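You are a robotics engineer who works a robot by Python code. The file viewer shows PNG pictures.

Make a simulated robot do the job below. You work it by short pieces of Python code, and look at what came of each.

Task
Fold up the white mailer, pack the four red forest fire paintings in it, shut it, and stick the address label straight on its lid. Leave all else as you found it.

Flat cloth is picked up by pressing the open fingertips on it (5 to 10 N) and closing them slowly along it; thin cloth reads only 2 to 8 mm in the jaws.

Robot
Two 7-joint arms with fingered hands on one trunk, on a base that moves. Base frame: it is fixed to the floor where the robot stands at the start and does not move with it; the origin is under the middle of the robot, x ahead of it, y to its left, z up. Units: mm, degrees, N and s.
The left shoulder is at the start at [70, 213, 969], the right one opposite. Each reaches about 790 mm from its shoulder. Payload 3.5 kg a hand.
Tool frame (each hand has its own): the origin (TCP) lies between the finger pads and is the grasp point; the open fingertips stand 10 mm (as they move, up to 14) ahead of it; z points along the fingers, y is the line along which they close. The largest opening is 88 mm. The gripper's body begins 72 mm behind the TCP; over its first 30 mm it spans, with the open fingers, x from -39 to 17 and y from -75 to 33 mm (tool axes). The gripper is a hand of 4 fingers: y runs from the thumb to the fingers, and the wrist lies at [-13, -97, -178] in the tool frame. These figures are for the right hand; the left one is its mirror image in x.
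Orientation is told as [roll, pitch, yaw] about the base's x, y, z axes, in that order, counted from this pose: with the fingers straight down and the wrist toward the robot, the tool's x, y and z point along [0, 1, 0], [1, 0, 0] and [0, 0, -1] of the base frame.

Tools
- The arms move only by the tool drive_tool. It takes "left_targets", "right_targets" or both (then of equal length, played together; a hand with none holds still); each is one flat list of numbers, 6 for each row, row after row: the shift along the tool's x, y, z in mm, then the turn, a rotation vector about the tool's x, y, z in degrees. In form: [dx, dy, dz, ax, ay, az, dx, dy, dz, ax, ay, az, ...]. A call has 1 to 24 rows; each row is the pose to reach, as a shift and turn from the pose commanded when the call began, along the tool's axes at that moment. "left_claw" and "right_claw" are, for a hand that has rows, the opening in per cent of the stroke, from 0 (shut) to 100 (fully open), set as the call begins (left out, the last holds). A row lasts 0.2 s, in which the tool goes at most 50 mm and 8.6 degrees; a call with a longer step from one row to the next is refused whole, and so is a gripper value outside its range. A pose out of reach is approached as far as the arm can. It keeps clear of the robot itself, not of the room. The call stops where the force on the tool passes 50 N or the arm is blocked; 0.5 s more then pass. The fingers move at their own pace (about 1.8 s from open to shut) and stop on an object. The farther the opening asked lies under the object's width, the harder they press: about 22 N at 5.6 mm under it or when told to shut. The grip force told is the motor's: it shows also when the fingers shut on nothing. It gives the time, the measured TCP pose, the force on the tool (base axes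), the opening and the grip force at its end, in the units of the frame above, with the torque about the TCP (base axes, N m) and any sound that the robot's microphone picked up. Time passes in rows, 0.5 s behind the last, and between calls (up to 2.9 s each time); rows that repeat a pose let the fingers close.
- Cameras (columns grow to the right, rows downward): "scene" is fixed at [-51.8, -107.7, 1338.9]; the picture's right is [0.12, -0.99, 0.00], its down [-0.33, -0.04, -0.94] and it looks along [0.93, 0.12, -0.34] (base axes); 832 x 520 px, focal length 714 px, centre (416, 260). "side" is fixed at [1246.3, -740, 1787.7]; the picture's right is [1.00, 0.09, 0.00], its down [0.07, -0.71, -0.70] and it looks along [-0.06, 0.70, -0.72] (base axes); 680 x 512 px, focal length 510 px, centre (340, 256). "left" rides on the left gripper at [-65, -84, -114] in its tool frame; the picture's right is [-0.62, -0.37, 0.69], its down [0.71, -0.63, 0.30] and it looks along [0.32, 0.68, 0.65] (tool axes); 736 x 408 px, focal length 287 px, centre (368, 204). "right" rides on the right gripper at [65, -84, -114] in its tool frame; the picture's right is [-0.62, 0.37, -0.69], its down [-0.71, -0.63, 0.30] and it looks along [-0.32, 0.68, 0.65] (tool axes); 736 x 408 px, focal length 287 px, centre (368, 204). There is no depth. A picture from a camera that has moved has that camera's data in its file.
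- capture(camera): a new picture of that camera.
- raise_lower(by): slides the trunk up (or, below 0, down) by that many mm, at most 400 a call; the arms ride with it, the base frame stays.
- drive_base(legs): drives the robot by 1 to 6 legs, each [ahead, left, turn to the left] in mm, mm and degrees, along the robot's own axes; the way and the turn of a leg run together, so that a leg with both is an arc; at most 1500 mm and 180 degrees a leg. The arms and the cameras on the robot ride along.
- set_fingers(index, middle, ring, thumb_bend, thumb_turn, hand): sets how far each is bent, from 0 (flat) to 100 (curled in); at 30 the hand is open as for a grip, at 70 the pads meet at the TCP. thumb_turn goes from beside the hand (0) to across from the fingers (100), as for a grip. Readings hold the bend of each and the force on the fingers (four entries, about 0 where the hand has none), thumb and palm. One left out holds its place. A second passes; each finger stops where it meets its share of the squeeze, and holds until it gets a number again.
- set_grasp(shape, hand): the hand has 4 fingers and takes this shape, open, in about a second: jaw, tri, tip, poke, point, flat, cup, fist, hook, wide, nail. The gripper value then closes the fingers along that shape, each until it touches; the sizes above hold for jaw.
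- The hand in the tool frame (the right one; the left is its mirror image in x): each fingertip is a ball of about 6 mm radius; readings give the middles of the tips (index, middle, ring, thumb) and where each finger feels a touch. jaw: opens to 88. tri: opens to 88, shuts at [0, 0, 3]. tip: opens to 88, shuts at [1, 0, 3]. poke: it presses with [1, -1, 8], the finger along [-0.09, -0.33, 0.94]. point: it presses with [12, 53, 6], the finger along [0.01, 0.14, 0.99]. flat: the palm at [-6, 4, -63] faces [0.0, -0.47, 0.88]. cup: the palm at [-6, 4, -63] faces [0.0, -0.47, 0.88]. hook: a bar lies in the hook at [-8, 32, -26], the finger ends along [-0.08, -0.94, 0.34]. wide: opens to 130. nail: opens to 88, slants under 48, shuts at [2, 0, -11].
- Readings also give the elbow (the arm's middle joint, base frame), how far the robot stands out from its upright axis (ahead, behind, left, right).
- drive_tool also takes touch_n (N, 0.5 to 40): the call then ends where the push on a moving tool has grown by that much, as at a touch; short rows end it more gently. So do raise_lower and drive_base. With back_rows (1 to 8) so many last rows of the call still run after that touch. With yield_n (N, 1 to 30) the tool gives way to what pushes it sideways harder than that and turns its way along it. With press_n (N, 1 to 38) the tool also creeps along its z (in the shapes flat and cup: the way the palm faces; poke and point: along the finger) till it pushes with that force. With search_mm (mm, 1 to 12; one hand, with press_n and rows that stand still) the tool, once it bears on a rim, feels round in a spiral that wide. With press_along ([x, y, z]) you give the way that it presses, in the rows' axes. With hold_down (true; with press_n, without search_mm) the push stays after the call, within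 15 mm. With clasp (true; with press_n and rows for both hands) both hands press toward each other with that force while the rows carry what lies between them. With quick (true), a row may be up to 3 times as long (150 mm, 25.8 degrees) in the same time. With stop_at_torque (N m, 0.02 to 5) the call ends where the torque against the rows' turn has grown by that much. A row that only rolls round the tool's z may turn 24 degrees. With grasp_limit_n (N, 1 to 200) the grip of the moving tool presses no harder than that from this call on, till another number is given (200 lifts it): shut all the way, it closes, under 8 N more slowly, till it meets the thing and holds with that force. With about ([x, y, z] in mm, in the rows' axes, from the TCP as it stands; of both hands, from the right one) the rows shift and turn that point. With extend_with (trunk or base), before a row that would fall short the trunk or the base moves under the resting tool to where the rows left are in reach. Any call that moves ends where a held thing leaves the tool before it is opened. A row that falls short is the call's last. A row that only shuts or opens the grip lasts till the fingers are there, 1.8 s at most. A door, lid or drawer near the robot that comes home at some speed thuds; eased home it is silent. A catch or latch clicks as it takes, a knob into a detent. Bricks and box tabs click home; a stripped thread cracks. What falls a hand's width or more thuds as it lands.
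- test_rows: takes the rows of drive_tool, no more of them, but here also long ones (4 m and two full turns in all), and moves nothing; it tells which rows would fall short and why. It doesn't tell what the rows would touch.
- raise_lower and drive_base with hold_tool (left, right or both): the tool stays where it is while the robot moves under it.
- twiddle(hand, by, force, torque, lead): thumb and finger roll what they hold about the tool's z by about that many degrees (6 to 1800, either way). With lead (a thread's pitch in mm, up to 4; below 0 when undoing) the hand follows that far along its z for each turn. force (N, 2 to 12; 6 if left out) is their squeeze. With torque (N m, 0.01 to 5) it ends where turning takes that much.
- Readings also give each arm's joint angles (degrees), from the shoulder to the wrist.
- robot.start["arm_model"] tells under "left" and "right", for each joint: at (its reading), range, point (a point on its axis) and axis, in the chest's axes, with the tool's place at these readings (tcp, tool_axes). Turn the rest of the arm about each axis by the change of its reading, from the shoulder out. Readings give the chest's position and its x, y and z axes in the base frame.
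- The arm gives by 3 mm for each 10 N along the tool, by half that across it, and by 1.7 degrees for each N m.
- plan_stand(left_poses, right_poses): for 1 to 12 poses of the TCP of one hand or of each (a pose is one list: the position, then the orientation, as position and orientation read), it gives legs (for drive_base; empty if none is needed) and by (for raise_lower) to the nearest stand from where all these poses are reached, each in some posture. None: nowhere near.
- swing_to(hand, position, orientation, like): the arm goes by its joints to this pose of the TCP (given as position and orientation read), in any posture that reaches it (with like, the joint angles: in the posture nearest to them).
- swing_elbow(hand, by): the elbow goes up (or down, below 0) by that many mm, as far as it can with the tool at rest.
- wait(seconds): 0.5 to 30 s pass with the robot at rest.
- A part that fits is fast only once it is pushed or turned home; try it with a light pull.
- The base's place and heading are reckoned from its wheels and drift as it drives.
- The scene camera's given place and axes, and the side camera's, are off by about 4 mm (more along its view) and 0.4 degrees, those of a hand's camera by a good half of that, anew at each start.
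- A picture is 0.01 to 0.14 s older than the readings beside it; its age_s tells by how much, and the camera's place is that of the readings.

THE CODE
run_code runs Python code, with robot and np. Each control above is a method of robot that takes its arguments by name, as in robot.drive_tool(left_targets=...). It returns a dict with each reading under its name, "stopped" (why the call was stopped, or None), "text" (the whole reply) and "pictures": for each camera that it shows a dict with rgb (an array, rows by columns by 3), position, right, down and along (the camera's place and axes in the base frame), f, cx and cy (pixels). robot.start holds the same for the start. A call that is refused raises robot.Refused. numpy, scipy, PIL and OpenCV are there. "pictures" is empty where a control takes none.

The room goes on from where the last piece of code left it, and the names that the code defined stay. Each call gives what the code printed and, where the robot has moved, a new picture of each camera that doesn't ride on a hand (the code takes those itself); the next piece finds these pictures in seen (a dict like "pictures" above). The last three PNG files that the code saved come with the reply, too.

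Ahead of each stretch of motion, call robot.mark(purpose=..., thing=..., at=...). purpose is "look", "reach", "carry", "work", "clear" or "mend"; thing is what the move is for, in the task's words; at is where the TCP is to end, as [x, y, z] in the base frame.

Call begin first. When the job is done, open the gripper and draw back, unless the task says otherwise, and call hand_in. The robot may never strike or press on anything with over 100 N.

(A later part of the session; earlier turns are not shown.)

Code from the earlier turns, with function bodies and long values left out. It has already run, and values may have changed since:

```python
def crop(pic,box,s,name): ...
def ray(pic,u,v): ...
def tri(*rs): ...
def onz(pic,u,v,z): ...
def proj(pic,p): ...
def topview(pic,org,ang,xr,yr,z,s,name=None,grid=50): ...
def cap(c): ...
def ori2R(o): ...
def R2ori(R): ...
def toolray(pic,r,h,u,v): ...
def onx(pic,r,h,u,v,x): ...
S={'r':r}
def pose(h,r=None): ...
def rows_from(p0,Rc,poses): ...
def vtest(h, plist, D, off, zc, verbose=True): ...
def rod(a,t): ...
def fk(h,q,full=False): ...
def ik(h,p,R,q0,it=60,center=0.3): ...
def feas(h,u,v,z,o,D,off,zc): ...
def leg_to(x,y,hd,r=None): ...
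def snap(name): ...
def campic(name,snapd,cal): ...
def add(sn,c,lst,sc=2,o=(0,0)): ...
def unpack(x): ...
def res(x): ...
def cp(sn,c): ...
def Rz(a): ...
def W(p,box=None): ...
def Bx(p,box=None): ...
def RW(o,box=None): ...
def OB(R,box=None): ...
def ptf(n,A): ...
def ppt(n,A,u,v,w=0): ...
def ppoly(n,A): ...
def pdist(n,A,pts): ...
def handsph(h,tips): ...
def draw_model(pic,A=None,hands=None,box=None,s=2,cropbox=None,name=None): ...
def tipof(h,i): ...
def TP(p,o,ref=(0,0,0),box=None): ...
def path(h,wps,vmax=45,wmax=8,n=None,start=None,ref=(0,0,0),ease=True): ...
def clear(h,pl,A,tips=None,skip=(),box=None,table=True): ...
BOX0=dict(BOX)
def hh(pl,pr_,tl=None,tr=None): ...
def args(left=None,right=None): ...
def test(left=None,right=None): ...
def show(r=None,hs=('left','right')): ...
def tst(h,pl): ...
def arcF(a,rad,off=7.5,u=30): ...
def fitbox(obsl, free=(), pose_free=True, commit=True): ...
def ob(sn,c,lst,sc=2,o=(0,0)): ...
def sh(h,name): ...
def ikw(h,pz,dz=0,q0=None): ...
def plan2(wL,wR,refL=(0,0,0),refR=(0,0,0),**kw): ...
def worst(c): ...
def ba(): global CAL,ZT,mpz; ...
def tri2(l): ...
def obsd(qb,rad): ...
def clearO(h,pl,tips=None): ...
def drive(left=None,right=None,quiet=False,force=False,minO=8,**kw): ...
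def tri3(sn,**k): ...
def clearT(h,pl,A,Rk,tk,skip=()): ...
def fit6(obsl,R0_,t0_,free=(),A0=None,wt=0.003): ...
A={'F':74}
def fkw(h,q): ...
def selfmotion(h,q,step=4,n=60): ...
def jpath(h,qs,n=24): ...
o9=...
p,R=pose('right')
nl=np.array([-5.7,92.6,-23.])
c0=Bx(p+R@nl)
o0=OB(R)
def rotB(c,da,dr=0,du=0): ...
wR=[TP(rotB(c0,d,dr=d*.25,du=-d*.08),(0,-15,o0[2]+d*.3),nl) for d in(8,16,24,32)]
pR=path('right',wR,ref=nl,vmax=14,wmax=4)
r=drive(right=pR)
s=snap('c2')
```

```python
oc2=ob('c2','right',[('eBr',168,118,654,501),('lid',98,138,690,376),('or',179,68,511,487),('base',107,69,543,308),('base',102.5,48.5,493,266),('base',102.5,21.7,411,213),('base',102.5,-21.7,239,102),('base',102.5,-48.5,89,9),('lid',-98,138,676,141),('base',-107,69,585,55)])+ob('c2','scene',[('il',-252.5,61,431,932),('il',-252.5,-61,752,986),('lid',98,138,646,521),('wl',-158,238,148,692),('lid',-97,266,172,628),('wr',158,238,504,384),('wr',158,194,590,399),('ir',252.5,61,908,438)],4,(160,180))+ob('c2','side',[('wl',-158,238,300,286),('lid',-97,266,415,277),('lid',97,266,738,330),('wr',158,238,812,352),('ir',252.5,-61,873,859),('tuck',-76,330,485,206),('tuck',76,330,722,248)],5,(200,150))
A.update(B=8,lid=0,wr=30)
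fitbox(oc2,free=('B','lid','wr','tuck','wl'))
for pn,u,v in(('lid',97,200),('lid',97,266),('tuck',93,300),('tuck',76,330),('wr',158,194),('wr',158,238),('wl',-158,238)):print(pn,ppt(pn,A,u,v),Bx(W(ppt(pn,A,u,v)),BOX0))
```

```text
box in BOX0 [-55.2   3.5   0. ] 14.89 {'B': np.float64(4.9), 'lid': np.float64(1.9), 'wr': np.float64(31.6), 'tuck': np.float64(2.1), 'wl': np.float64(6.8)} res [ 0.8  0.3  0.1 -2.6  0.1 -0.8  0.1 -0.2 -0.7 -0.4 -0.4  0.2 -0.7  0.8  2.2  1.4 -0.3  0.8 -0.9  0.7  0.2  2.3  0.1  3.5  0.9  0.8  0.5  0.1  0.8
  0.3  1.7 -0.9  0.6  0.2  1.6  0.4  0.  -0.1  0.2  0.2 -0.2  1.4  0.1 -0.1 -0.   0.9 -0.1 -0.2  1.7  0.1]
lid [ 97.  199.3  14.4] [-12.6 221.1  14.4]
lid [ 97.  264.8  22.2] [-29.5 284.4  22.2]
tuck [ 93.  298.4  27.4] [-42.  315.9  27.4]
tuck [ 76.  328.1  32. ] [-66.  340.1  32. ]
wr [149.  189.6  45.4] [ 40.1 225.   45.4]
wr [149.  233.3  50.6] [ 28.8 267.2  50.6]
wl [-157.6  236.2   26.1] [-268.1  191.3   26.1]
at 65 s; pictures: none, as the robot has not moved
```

```python
robot.mark(purpose="mend",thing="white mailer lid",at=list(W([175,150,0])))
S['r']=robot.set_fingers(hand='right',index=4,middle=0,ring=4,thumb_bend=10);r=S['r'];print(r['right_fingertips'],r['right_bend'],r['left_contact_force'])
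fm=tipof('right',1)
for u,v,yaw,pit in((103,205,52,-8),(103,200,55,-5),(100,215,45,-8),(103,208,50,-10)):
    o=(0,pit,yaw);dv=np.array([-np.sin(np.radians(yaw)),np.cos(np.radians(yaw)),0]);e0=np.array([u,v,8.5])
    pR=path('right',[TP(e0-dv*62+[10,10,35],o,fm),TP(e0-dv*45+[0,0,3],o,fm),TP(e0-dv*20,o,fm),TP(e0,o,fm)],ref=fm,vmax=20)
    print(u,v,yaw,pit,clear('right',pR,A,table=False),min(clearO('right',pR)),tst('right',pR)[:90])
p,R=TP(e0,o,fm);print([Bx(p+R@np.array(t)) for t in r['right_fingertips']])
```

```text
[[9.2, 78.9, -17.9], [-10.1, 89.3, -16.4], [-27.3, 77.6, -15.4], [87.6, -6.1, -59.5]] [1.0, 0.0, 4.0, 33.0, 1.0] [-1.6, 0.9, 17.2]
103 205 52 -8 [(29, 'ringT', 'wr'), (22, 'midT', 'wr'), (14, 'midT', 'wr'), (10, 'midT', 'wr'), (11, 'idxT', 'wr'), (11, 'idxT', 'wr'), (4, 'idx', 'wr'), (-4, 'idx', 'wr'), (-9, 'idx', 'wr')] (35, 'ring0', 'block') every row is in reach
103 200 55 -5 [(29, 'ringT', 'wr'), (23, 'midT', 'wr'), (16, 'midT', 'wr'), (13, 'midT', 'wr'), (13, 'midT', 'wr'), (12, 'idxT', 'wr'), (5, 'idx', 'wr'), (-5, 'idx', 'wr'), (-9, 'idx', 'wr')] (43, 'ring0', 'block') every row is in reach
100 215 45 -8 [(28, 'ringT', 'wr'), (20, 'midT', 'wr'), (7, 'midT', 'wr'), (1, 'midT', 'wr'), (3, 'idxT', 'wr'), (4, 'idx', 'wr'), (-1, 'idx', 'wr'), (-8, 'idx', 'wr'), (-8, 'mid', 'wr')] (38, 'ring0', 'block') every row is in reach
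103 208 50 -10 [(28, 'ringT', 'wr'), (22, 'midT', 'wr'), (13, 'midT', 'wr'), (8, 'midT', 'wr'), (9, 'idxT', 'wr'), (10, 'idx', 'wr'), (4, 'idx', 'wr'), (-4, 'idx', 'wr'), (-8, 'idx', 'wr')] (29, 'ring0', 'block') every row is in reach
[array([ 98.6, 186.5,   8.2]), array([103. , 208. ,   8.5]), array([122.7, 213.9,   5.5]), array([117.9,  68. ,  34.4])]
at 66 s; pictures: scene, side
```

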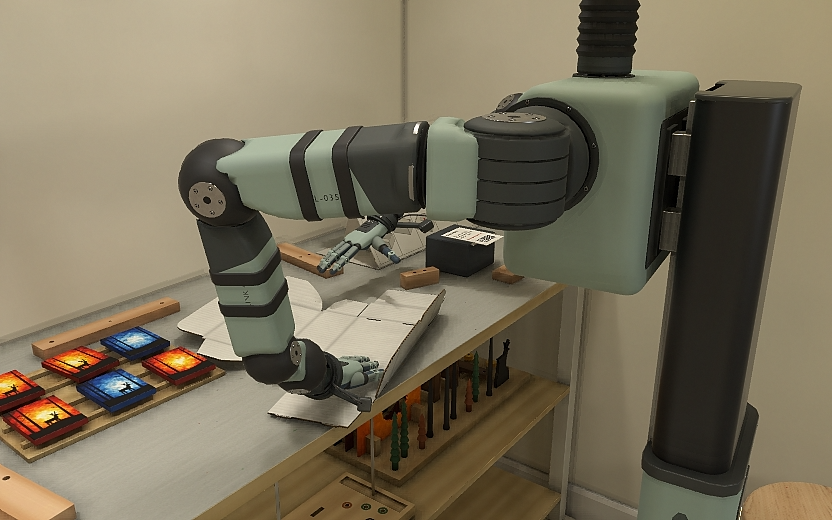

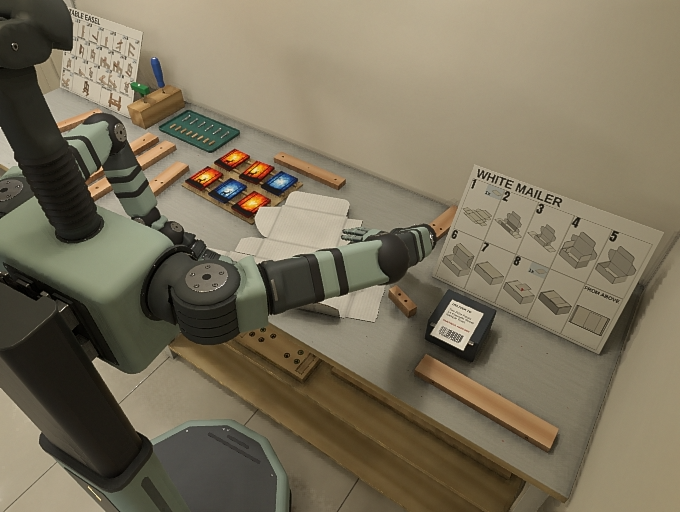

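```python
def entry(u,v,yaw,pit):
    o=(0,pit,yaw);dv=np.array([-np.sin(np.radians(yaw)),np.cos(np.radians(yaw)),0]);e0=np.array([u,v,9.5])
    return path('right',[TP(e0-dv*62+[10,10,35],o,fm),TP(e0-dv*45+[0,0,3],o,fm),TP(e0-dv*20,o,fm),TP(e0,o,fm)],ref=fm,vmax=20),e0,o
for yaw in(66,62,59,56,53):
    pR,e0,o=entry(106,208,yaw,-6);t=tst('right',pR);print(yaw,t[:60],clear('right',pR[-3:],A,table=False))
    if 'short' not in t:break
r=drive(right=pR);print(r.get('right_touch'),r['right_fingertips'])
s=snap('c3')
crop(s['scene'],(265,235,385,335),10,'a.png');crop(s['side'],(200,150,420,340),5,'b.png');crop(s['right'],(0,0,736,408),2,'c.png')
```

```text
66 right hand would fall short: row 3, 4, 5, 6, 7, 8, 9, 10 (ro [(11, 'idx', 'wr'), (1, 'idx', 'wr'), (-4, 'idx', 'wr')]
62 right hand would fall short: row 4, 5, 6, 7, 8, 9, 10 (row 4 [(9, 'idx', 'wr'), (-1, 'idx', 'wr'), (-5, 'idx', 'wr')]
59 every row is in reach [(8, 'idx', 'wr'), (-1, 'idx', 'wr'), (-7, 'idx', 'wr')]
t 68.4 stopped None {}
right tcp [175.8 155.7 -16.6] ori [ 0.  -6.4 59.1] F [ 1.2 -0.7 -0.7] w 135.4 ff [1.9, 0.0, 0.1, 0.0, 0.0, 0.0] 
   idx [107.  186.8  10.5] th [167.3  56.   52.7] q [  73   20   52   24    2  -56 -106]
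{'left_still pressing with': 18, 'left_touch': [[-9.7, 80.0, -17.2], [9.3, 89.1, -13.6], [28.1, 80.2, -15.6], None], 'right_touch': [[13.1, 60.0, -49.0], None, None, None], "right joints allow a turn about the tool's z of": [160.0, 0.0], 'stops so far': 1}
[[13.1, 60.0, -49.0], None, None, None] [[8.6, 77.6, -18.6], [-10.1, 89.3, -16.4], [-27.3, 77.6, -15.4], [90.0, -35.8, -73.8]]
at 68 s; pictures: scene, side, a.png, b.png, c.png
```

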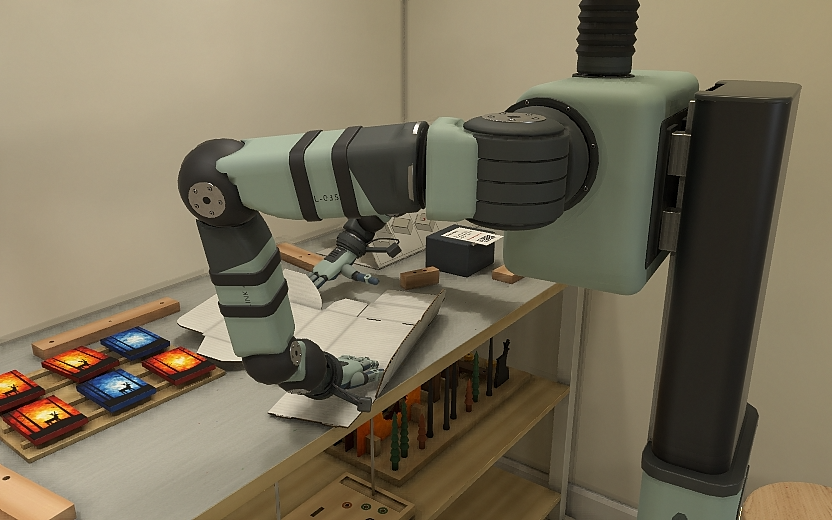

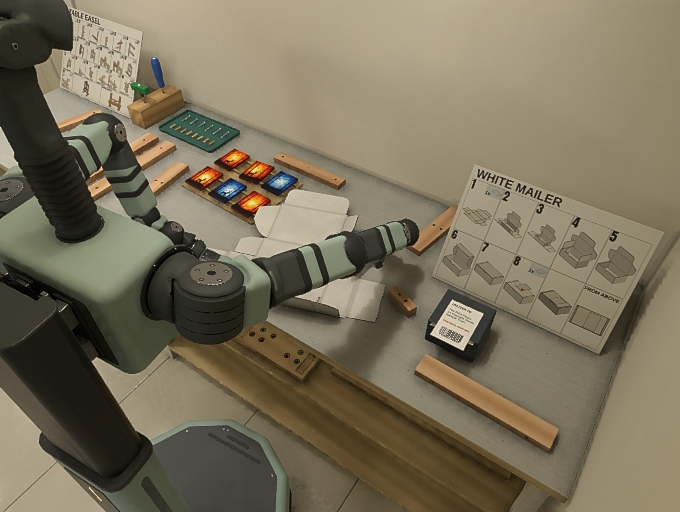

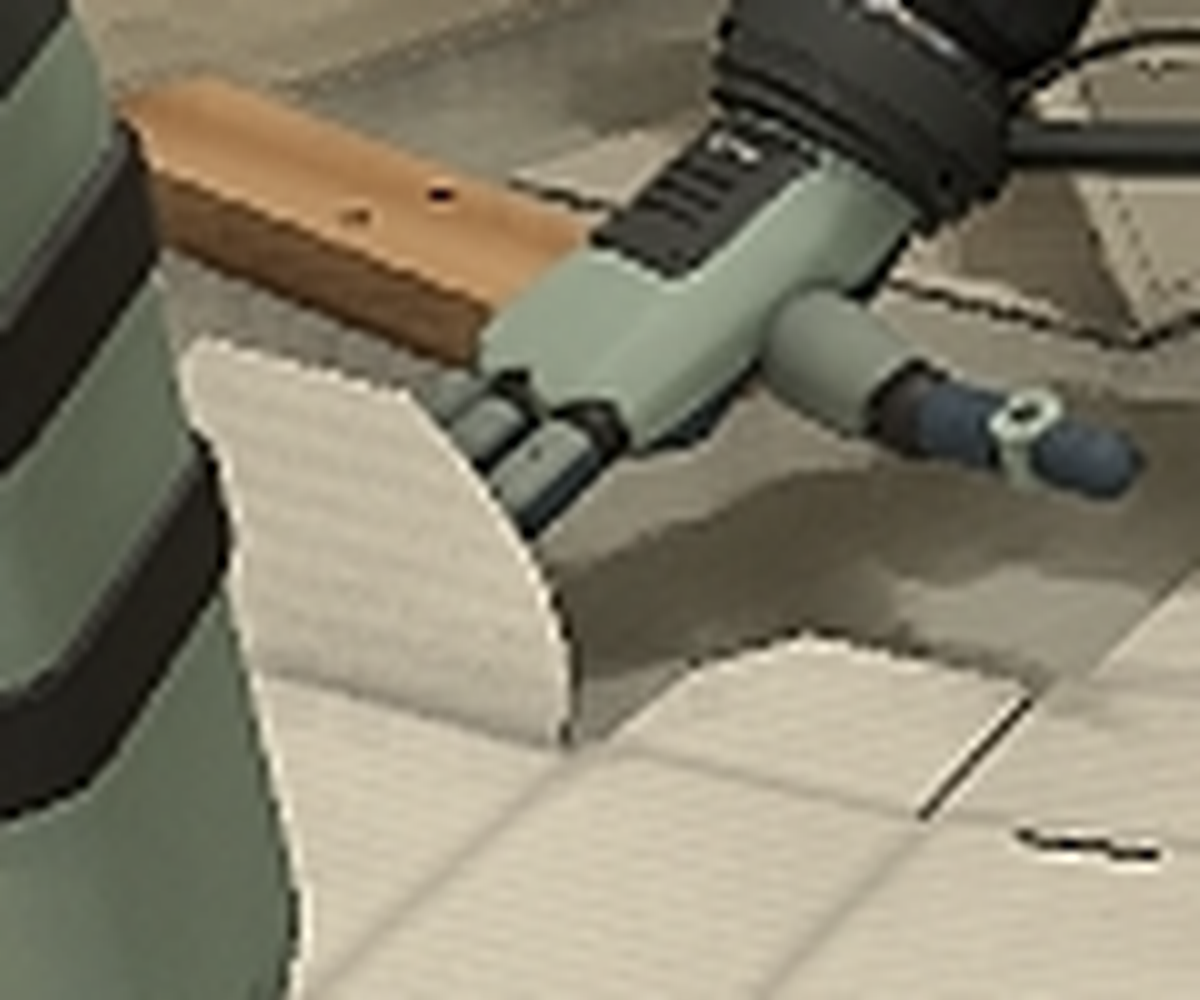

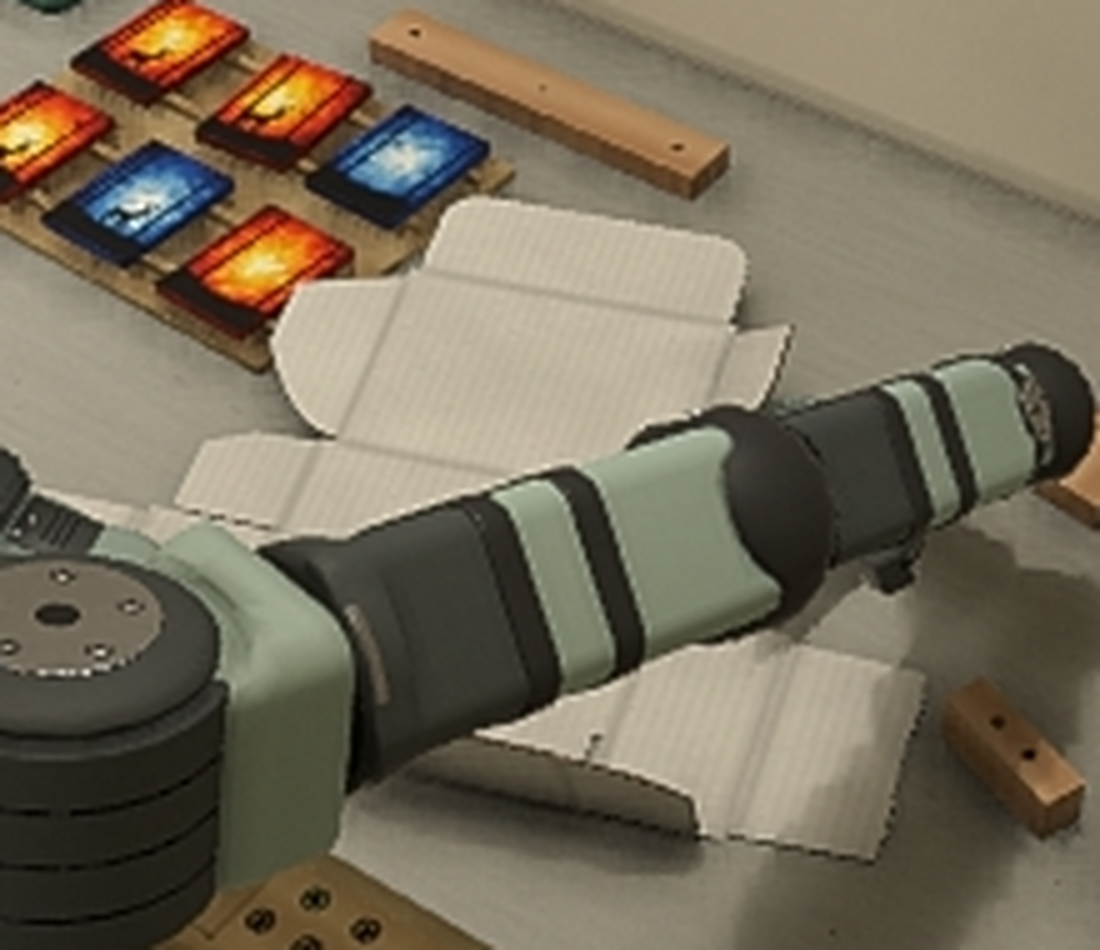

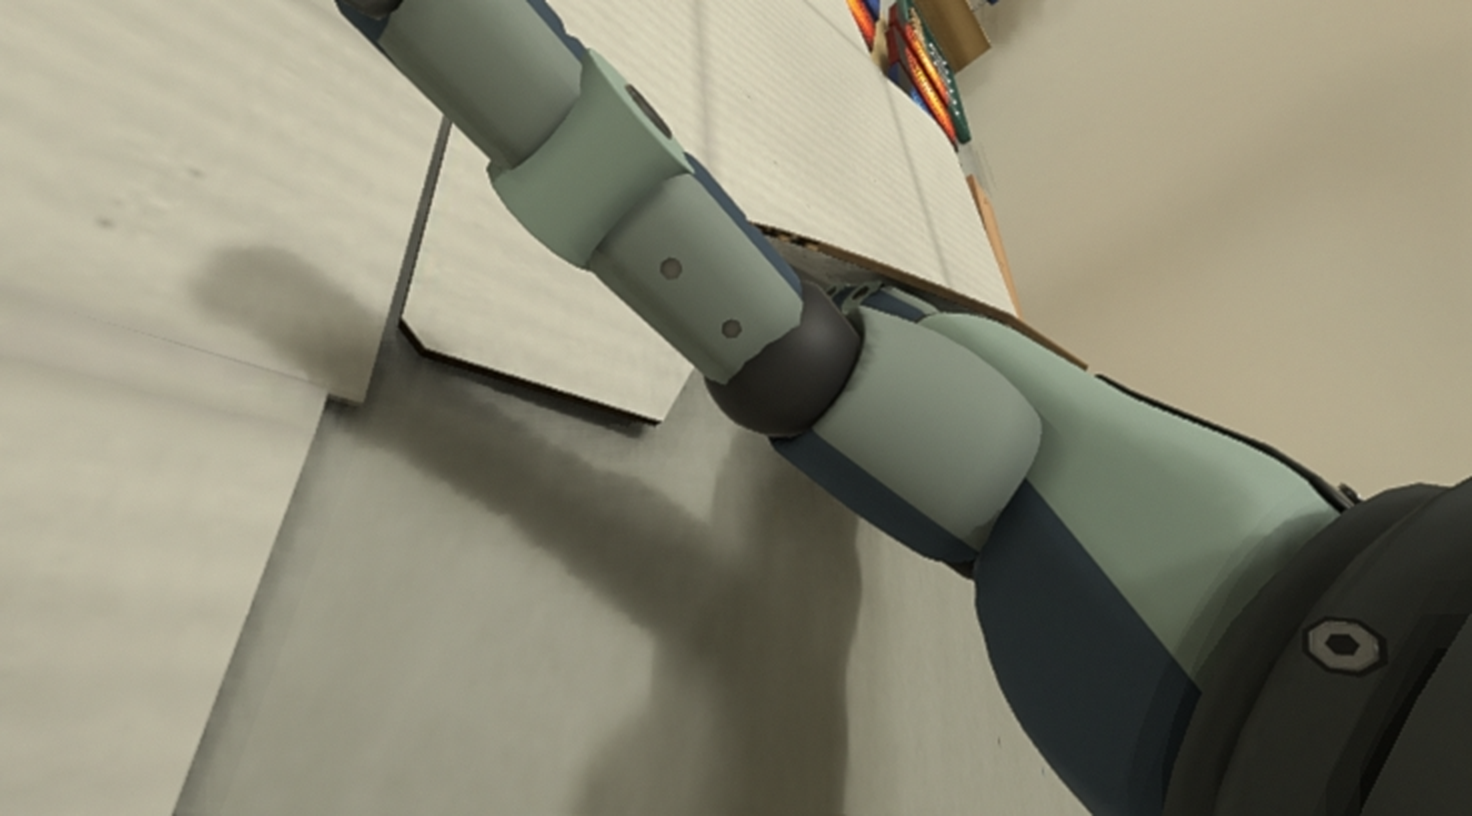

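```python
robot.mark(purpose="work",thing="white mailer back wall",at=list(W([170,110,110])))
fm=tipof('right',1);p,R=pose('right');c0=Bx(p+R@fm);print(c0)
def arcB(a,rad,u,off=8): return ppt('B',{'B':a},u,67+rad,-off)
spec=[(12,140,103,60),(20,138,96,63),(32,135,88,68),(44,132,84,73),(56,130,82,78)]
wR=[TP(arcB(a,rad,u),(0,-8,y),fm) for a,rad,u,y in spec]
print(clear('right',wR,[dict(A,B=a,wr=50) for a,*_ in spec],table=False))
pR=path('right',wR,ref=fm,vmax=16,wmax=4)
r=drive(right=pR);print(r.get('right_touch'),r['left_contact_force'])
s=snap('c4')
draw_model(cp('c4','scene'),dict(A,B=56,wr=45),s=4,cropbox=(160,150,480,440),name='a.png');draw_model(cp('c4','side'),dict(A,B=56,wr=45),s=5,cropbox=(200,140,420,340),name='b.png')
```

```text
[106.4 209.    9.6]
[(1, 'idxT', 'lid'), (-5, 'idx', 'wr'), (-8, 'idx', 'wr'), (-9, 'idx', 'wr'), (-7, 'idx', 'wr')]
t 70.7 stopped None {}
right tcp [163.5 118.1  75.8] ori [ 0.2 -7.7 77.7] F [ 2.1  1.5 -1.8] w 138.4 ff [2.6, 0.1, 0.0, 0.0, 0.0, 0.1] 
   idx [ 89.7 129.9 102.8] th [188.9  20.8 144.4] q [  93   30   40   52    2  -61 -112]
{'left_still pressing with': 18, 'left_touch': [[-9.7, 79.1, -15.9], [9.0, 87.4, -14.0], None, None], 'right_touch': [[10.7, 71.2, -27.8], None, None, None], "right joints allow a turn about the tool's z of": [180.0, -20.0], 'stops so far': 1}
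[[10.7, 71.2, -27.8], None, None, None] [-3.2, 2.9, 16.9]
at 71 s; pictures: scene, side, a.png, b.png
```

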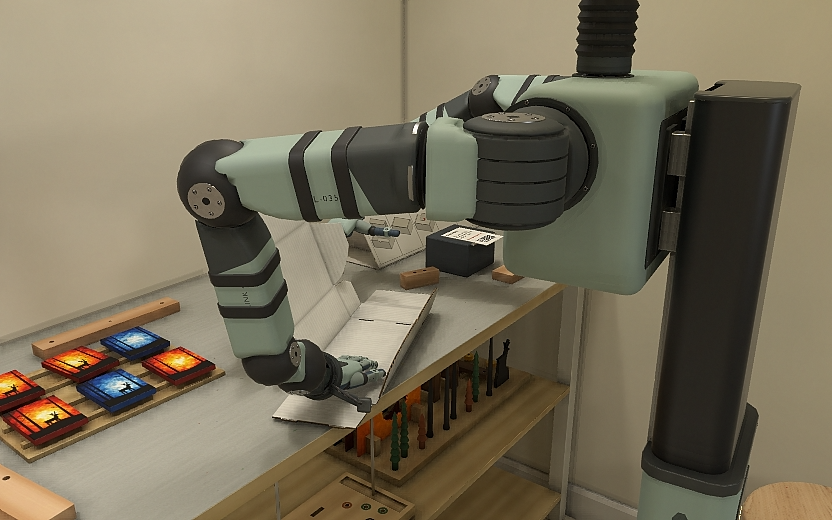

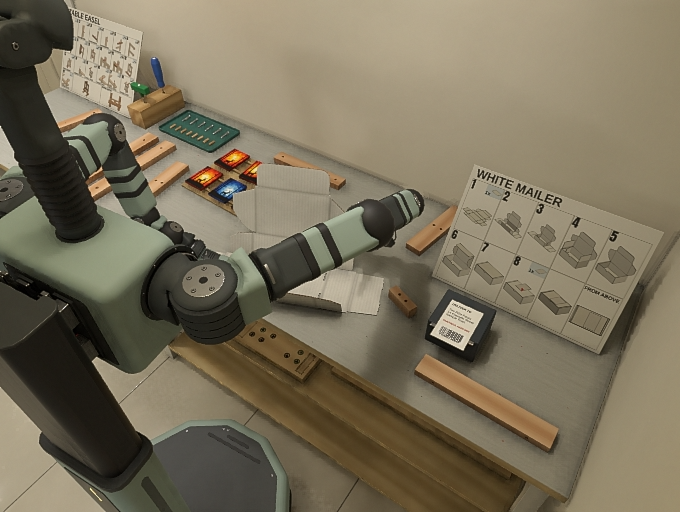

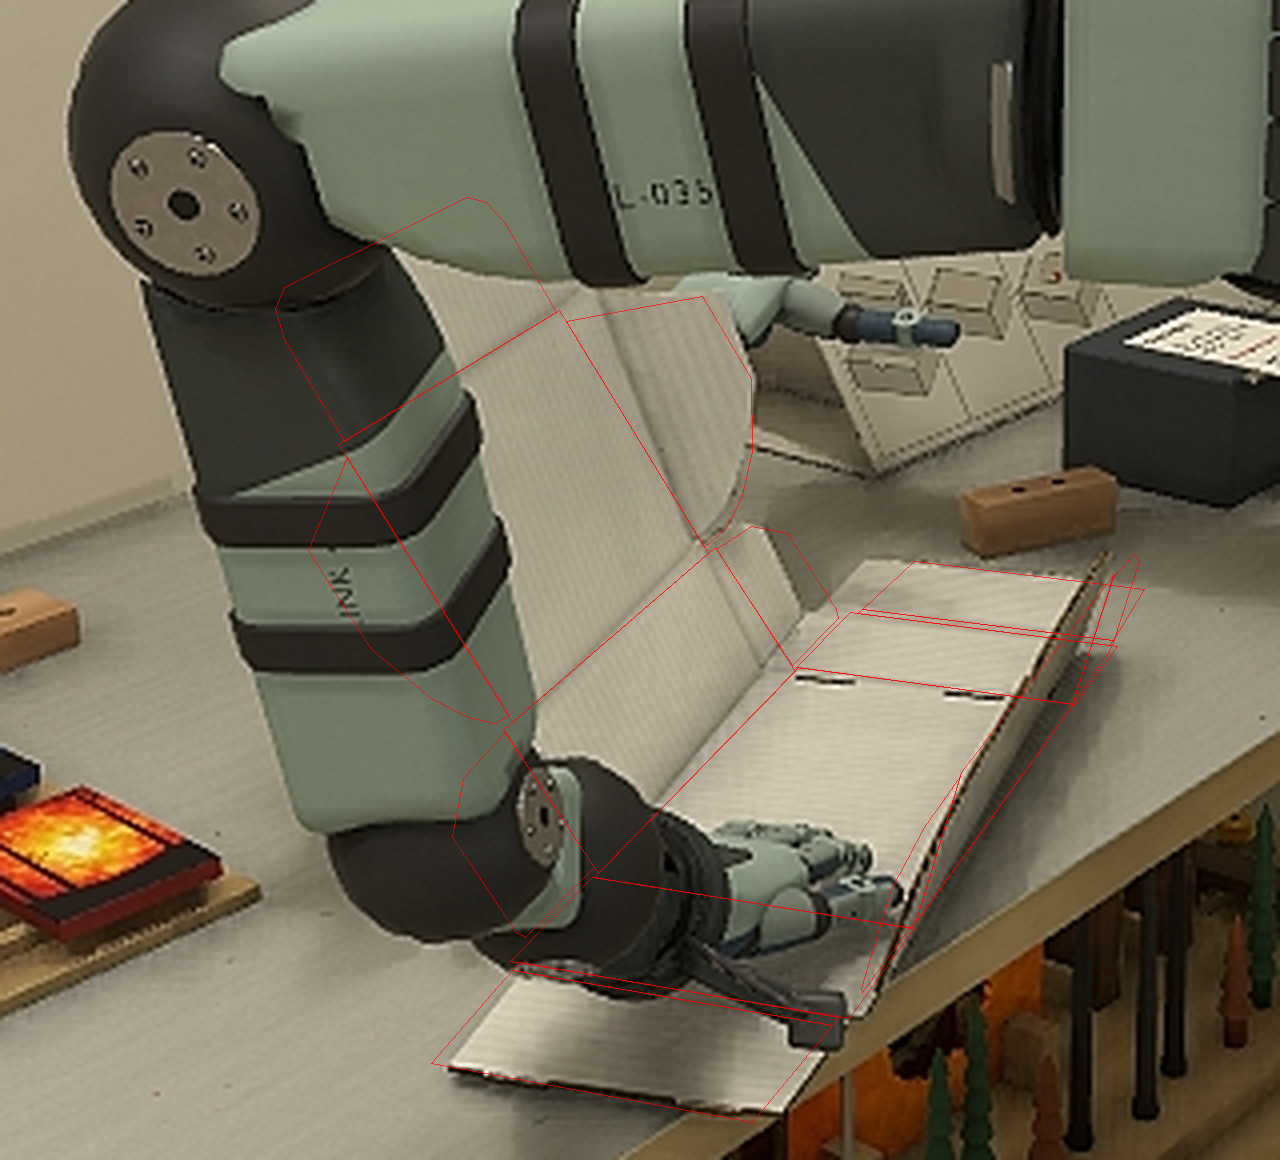

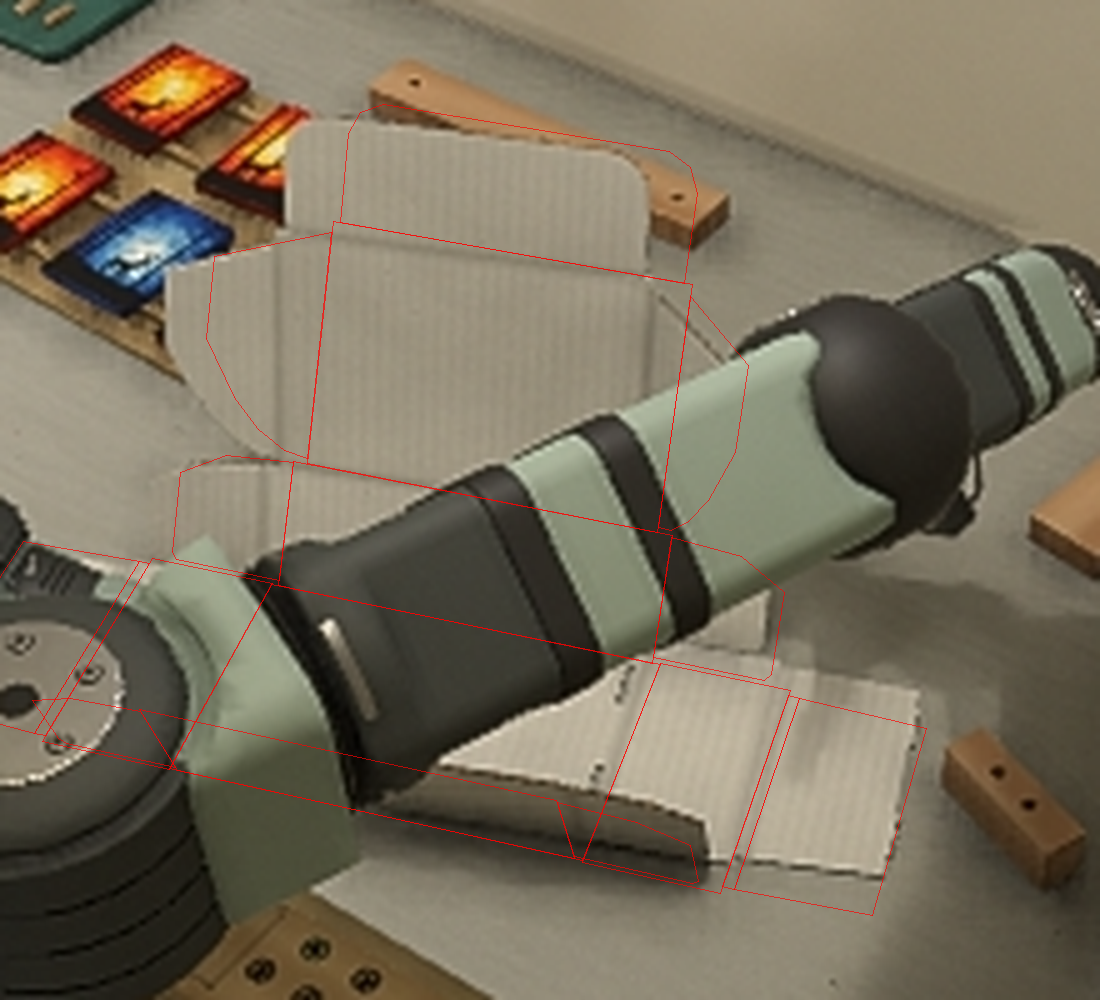

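```python
A.update(B=56,lid=8,wr=45,wl=4,tuck=2)
oc4=ob('c4','scene',[('il',-252.5,61,448,1068),('il',-252.5,-61,787,1112),('ir',252.5,61,866,561),('base',102.5,48.5,797,678),('base',102.5,21.7,855,682),('base',102.5,-21.7,945,693),('base',102.5,-48.5,1002,697),('lid',98,138,700,542),('eBr',168,118,768,531),('eBr',143,132,745,522),('wr',158,194,756,383)],4,(160,150))+ob('c4','side',[('ir',252.5,-61,884,876),('ir',252.5,61,920,690),('wl',-158,238,167,270),('lid',-97,266,279,232),('lid',97,266,654,276),('lid',-98,138,277,461),('tuck',-76,330,318,119),('tuck',76,330,612,153)],5,(200,140))
fitbox(oc4,free=('B','lid','wr','tuck','wl'))
p,R=pose('right');Rw,tw=ptf('lid',A);print([(Bx(p+R@np.array(t))-tw-[0,0,1])@Rw for t in S['r']['right_fingertips']+[S['r']['right_touch'][0]]],OB(R))
p,R=pose('left');print([Bx(p+R@np.array(t)) for t in S['r']['left_fingertips']],OB(R))
for b,l in((110,10),(120,10),(130,10),(135,10),(140,10),(140,20)):print(b,l,clear('left',[pose('left')],dict(A,B=b,lid=l),skip=('idxT','midT','ringT','idx','mid','ring','th','thT')),ppt('lid',dict(A,B=b,lid=l),0,266),ppt('tuck',dict(A,B=b,lid=l),0,330))
print('flap corner',Bx(W([255,61,0]),BOX0),Bx(W([255,-61,0]),BOX0))
```

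```text
box in BOX0 [-59.7   9.    0. ] 18.8 {'B': np.float64(68.4), 'lid': np.float64(0.9), 'wr': np.float64(33.3), 'tuck': np.float64(6.3), 'wl': np.float64(-0.5)} res [ 0.7  2.  -0.8  2.6 -0.  -0.3  0.4 -0.  -0.2  0.4  0.1  0.   0.1  0.5  0.3 -0.2 -0.4 -0.9 -1.7 -0.7 -0.1 -1.5  0.3 -0.   0.4  0.3 -0.1 -0.1  0.1
  0.   0.1  1.   0.2  0.8 -0.5 -0.3  1.   0.3]
[array([100.8, 179.9,  -9.6]), array([ 93.6, 186.9, -25. ]), array([109.4, 189.2, -38.4]), array([192.3, 177.9, 113.3]), array([106.5, 186.3,   1.9])] [ 0.2 -7.7 73.8]
[array([-72.2, -32.8,   6.2]), array([-60.8, -14.8,   5.4]), array([-68.2,   3.9,   8.6]), array([-109.3,  -54.1,   15.1])] [  0.5 -16.4 -94. ]
110 10 [(19, 'ring0', 'il')] [  0.  -21.6 178.4] [  0.  -59.5 230. ]
120 10 [(17, 'palm', 'eBl')] [  0.  -51.1 160.3] [  0.  -97.3 204.6]
130 10 [(8, 'palm', 'eBl')] [  0.  -76.9 137.4] [   0.  -130.2  172.9]
135 10 [(4, 'palm', 'eBl')] [  0.  -88.3 124.4] [   0.  -144.4  155.1]
140 10 [(-1, 'palm', 'eBl')] [  0.  -98.4 110.4] [   0.  -157.   136.1]
140 20 [(-1, 'palm', 'eBl')] [   0.  -108.    89.8] [   0.  -170.2  105. ]
flap corner [162.1 148.9   0. ] [201.4  33.4   0. ]
at 71 s; pictures: none, as the robot has not moved
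```

```python
fi=tipof('right',0)
spec=[(78,112,97,80),(90,111,94,86),(102,110,93,90),(114,110,93,90),(126,110,93,90)]
wR=[TP(arcB(a,rad,u,8),(0,-8,y),fi) for a,rad,u,y in spec]
print(clear('right',wR,[dict(A,B=a,wr=30) for a,*_ in spec],table=False))
pR=path('right',wR,ref=fi,vmax=18,wmax=4)
print(tst('right',pR+[TP(arcB(142,110,93,8),(0,-8,90),fi)]))
r=drive(right=pR);print(r.get('right_touch'),r['left_contact_force'])
s=snap('c5')
draw_model(cp('c5','scene'),dict(A,B=126),s=4,cropbox=(200,170,520,440),name='a.png');draw_model(cp('c5','side'),dict(A,B=126),s=5,cropbox=(200,140,420,340),name='b.png');draw_model(cp('c5','right'),dict(A,B=126),name='c.png')
```

```text
[(2, 'idxT', 'wr'), (2, 'idxT', 'lid'), (2, 'idxT', 'lid'), (2, 'idxT', 'lid'), (2, 'idxT', 'lid')]
every row is in reach
t 73.0 stopped None {}
right tcp [167.1  12.   68.3] ori [ 0.2 -8.2 89.8] F [0.1 0.7 0.7] w 138.5 ff [1.1, 0.1, 0.1, 0.0, 0.0, 0.0] 
   idx [ 88.2   4.1 104.7] th [212.8 -77.8 136.5] q [ 103   35   27   71   -4  -62 -123]
{'left_still pressing with': 18, 'left_touch': [[-10.4, 79.4, -17.6], [9.3, 88.0, -13.9], [26.8, 80.4, -16.6], None], 'right_touch': [[10.9, 82.7, -21.0], None, None, None], "right joints allow a turn about the tool's z of": [340.0, -120.0], 'stops so far': 1}
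[[10.9, 82.7, -21.0], None, None, None] [-2.2, 2.2, 16.9]
at 73 s; pictures: scene, side, a.png, b.png, c.png
```

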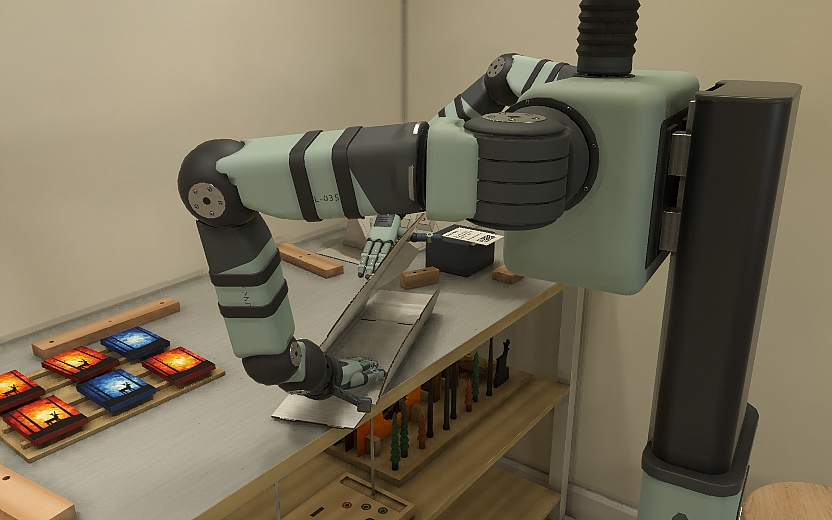

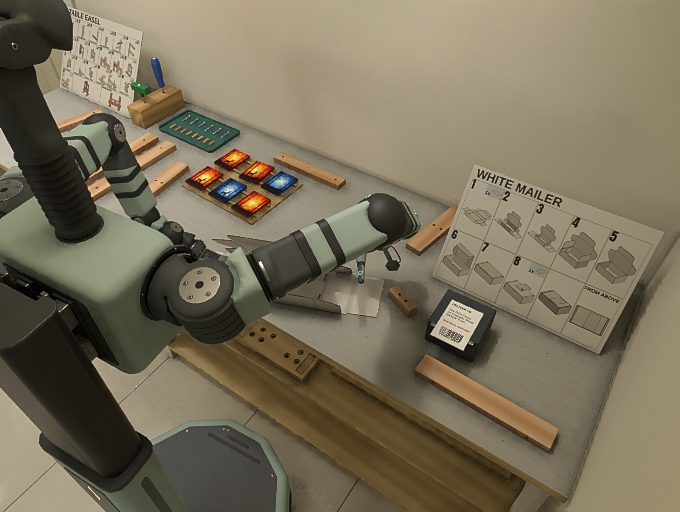

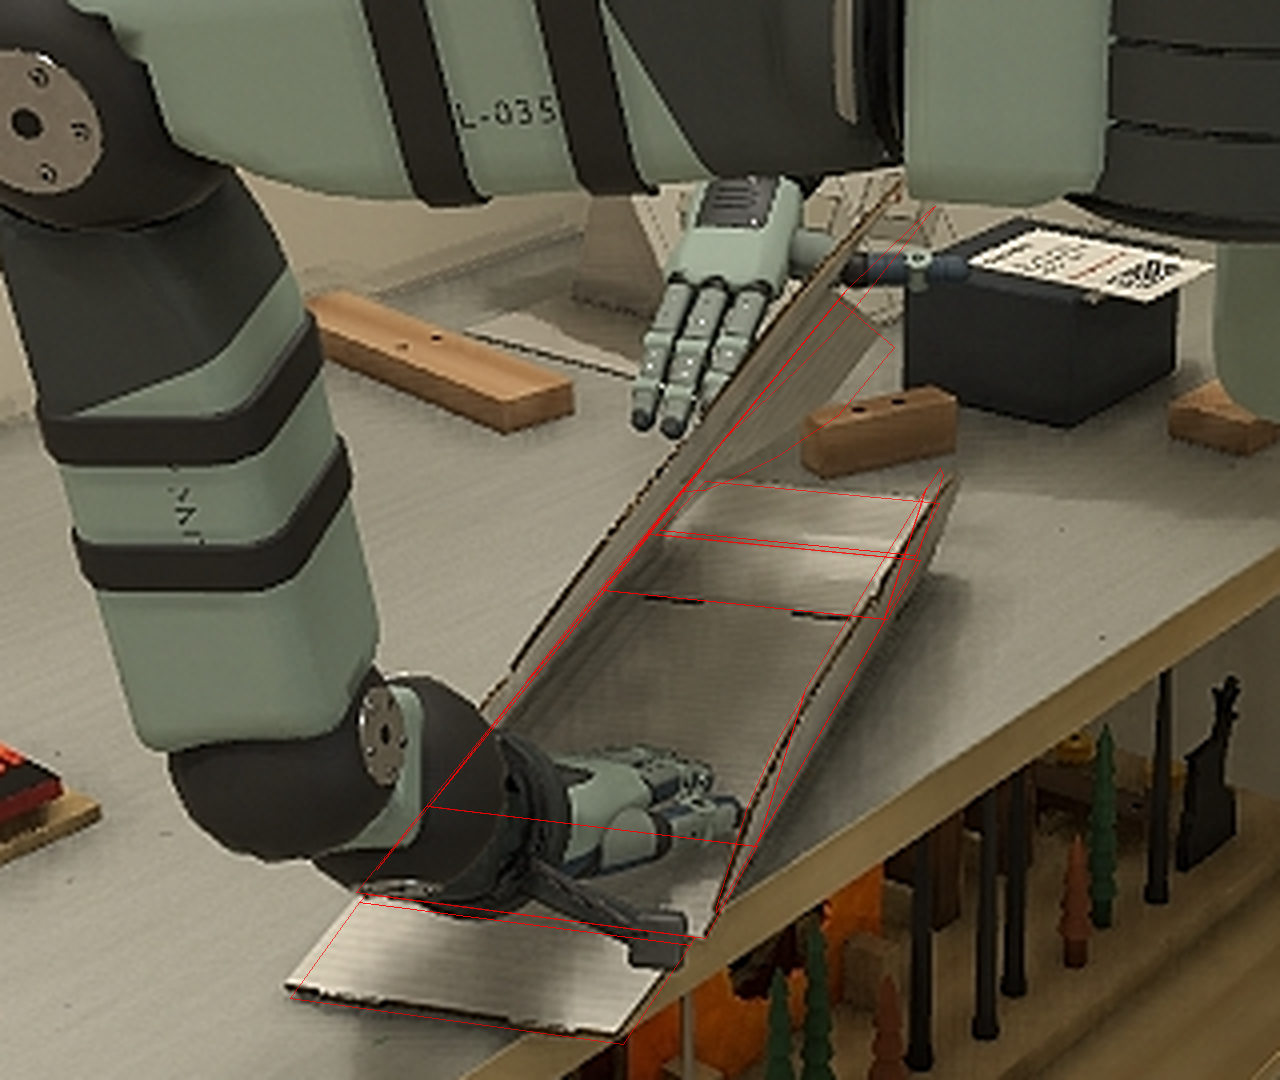

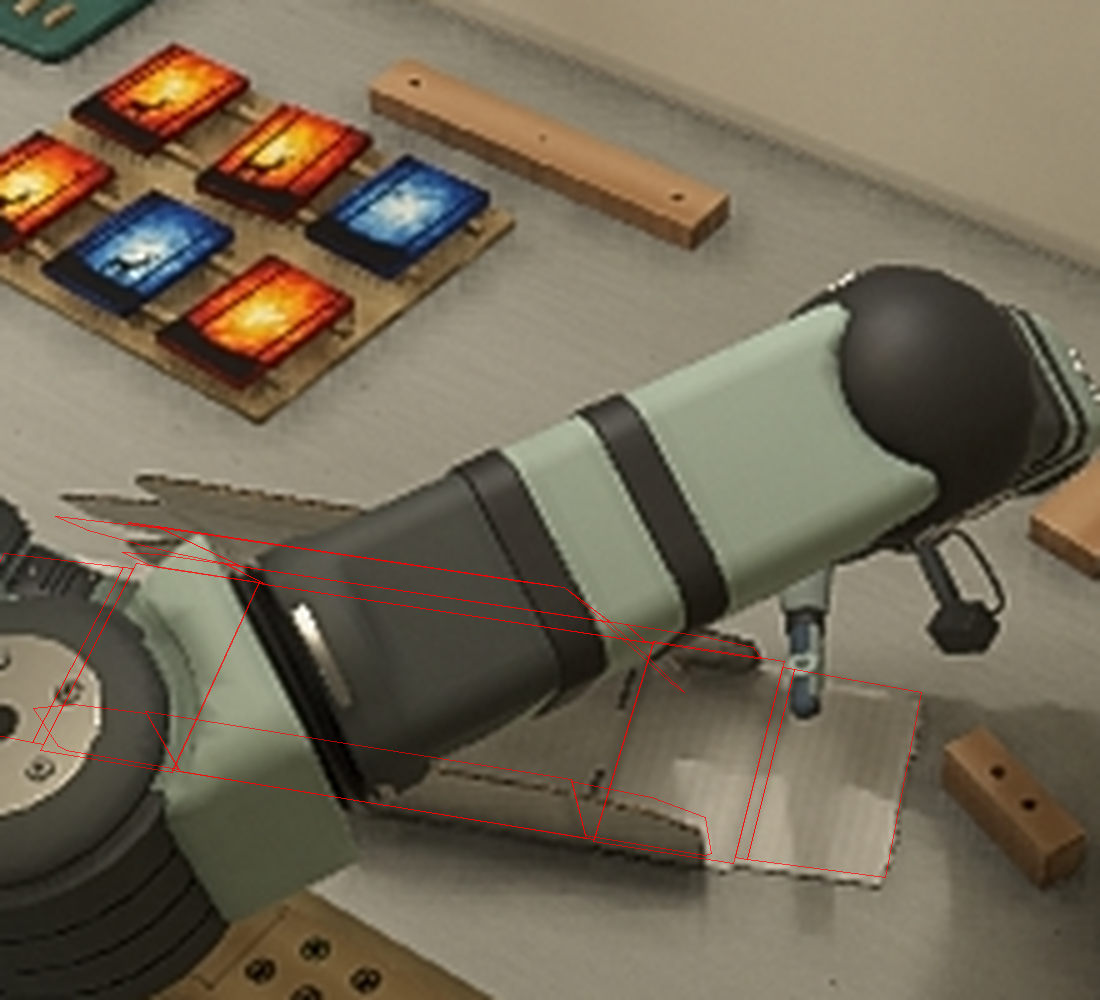

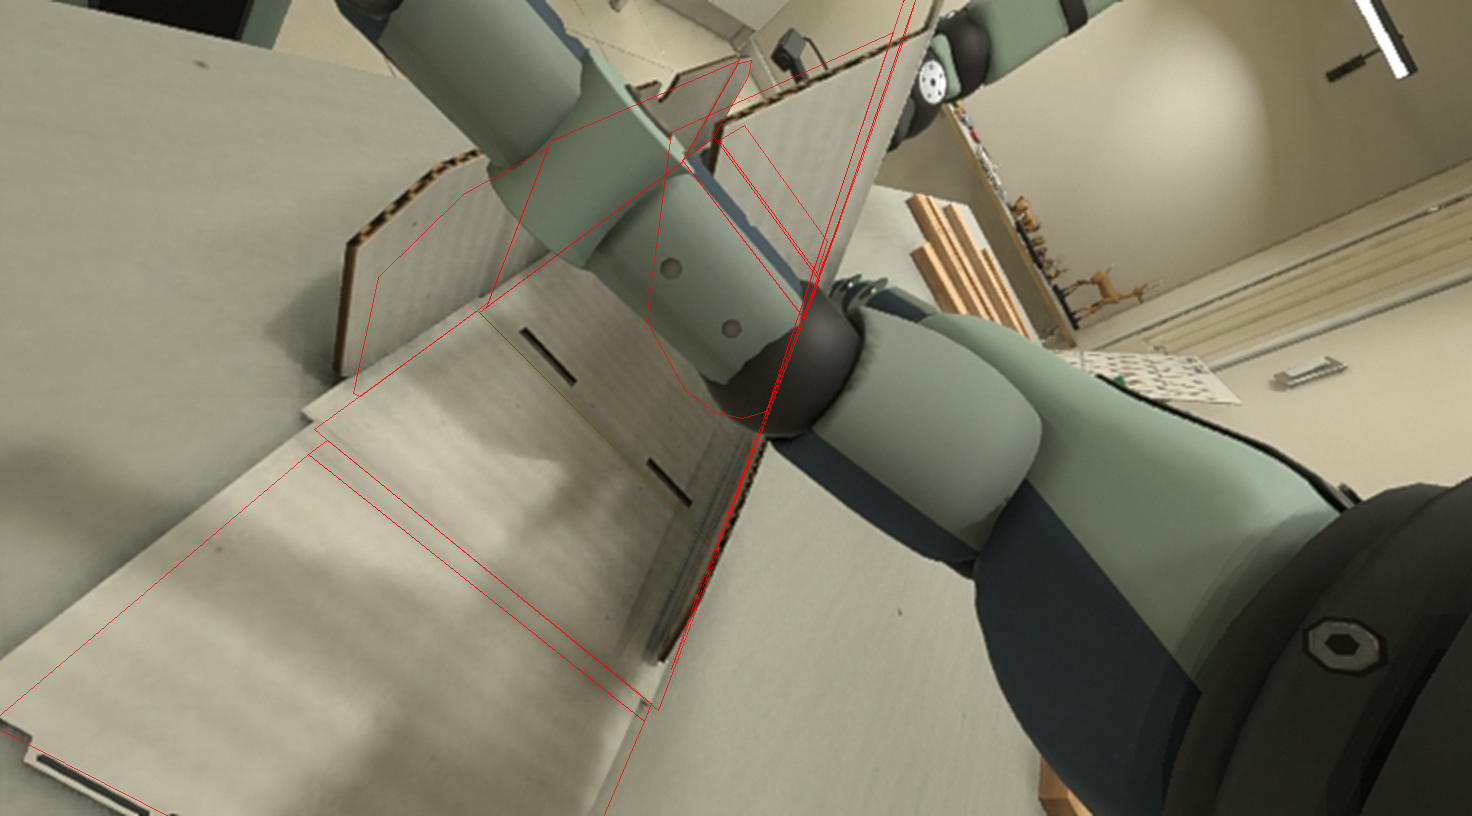

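```python
fi=tipof('right',0)
wR=[TP(arcB(a,rad,90,8),(0,-8,90),fi) for a,rad in((134,106),(141,104),(147,102))]
pR=path('right',wR,ref=fi,vmax=16,wmax=4)
r=drive(right=pR+[pR[-1]]*2);print(r.get('right_touch'),r['left_contact_force'],r['left_finger forces'])
s=snap('c6')
draw_model(cp('c6','scene'),dict(A,B=142),s=4,cropbox=(200,170,520,440),name='a.png');draw_model(cp('c6','right'),dict(A,B=142),name='c.png')
```

```text
t 74.9 stopped None {}
right tcp [168.2  -4.1  29.6] ori [-0.4 -8.8 90. ] F [-0.3  4.3  7.8] w 138.1 ff [7.4, 0.4, 0.1, 0.0, 0.0, 0.0] 
   idx [ 89.7 -12.4  63.4] th [214.8 -94.6  96.4] q [  97   36   26   70   -7  -59 -125]
{'left_mean force': [-1.81, 1.91, 17.43], 'left_still pressing with': 18, 'left_touch': [[-10.0, 79.2, -16.3], [9.8, 89.1, -14.0], None, None], 'right_mean force': [1.56, 2.06, 5.97], 'right_touch': [[10.2, 83.1, -18.7], [-4.1, 87.8, -11.7], None, None], "right joints allow a turn about the tool's z of": [340.0, -120.0], 'stops so far': 1}
[[10.2, 83.1, -18.7], [-4.1, 87.8, -11.7], None, None] [-1.4, 1.9, 17.7] [2.4, 14.8, 0.3, 0.1, 0.2, 0.0]
at 75 s; pictures: scene, side, a.png, c.png
```

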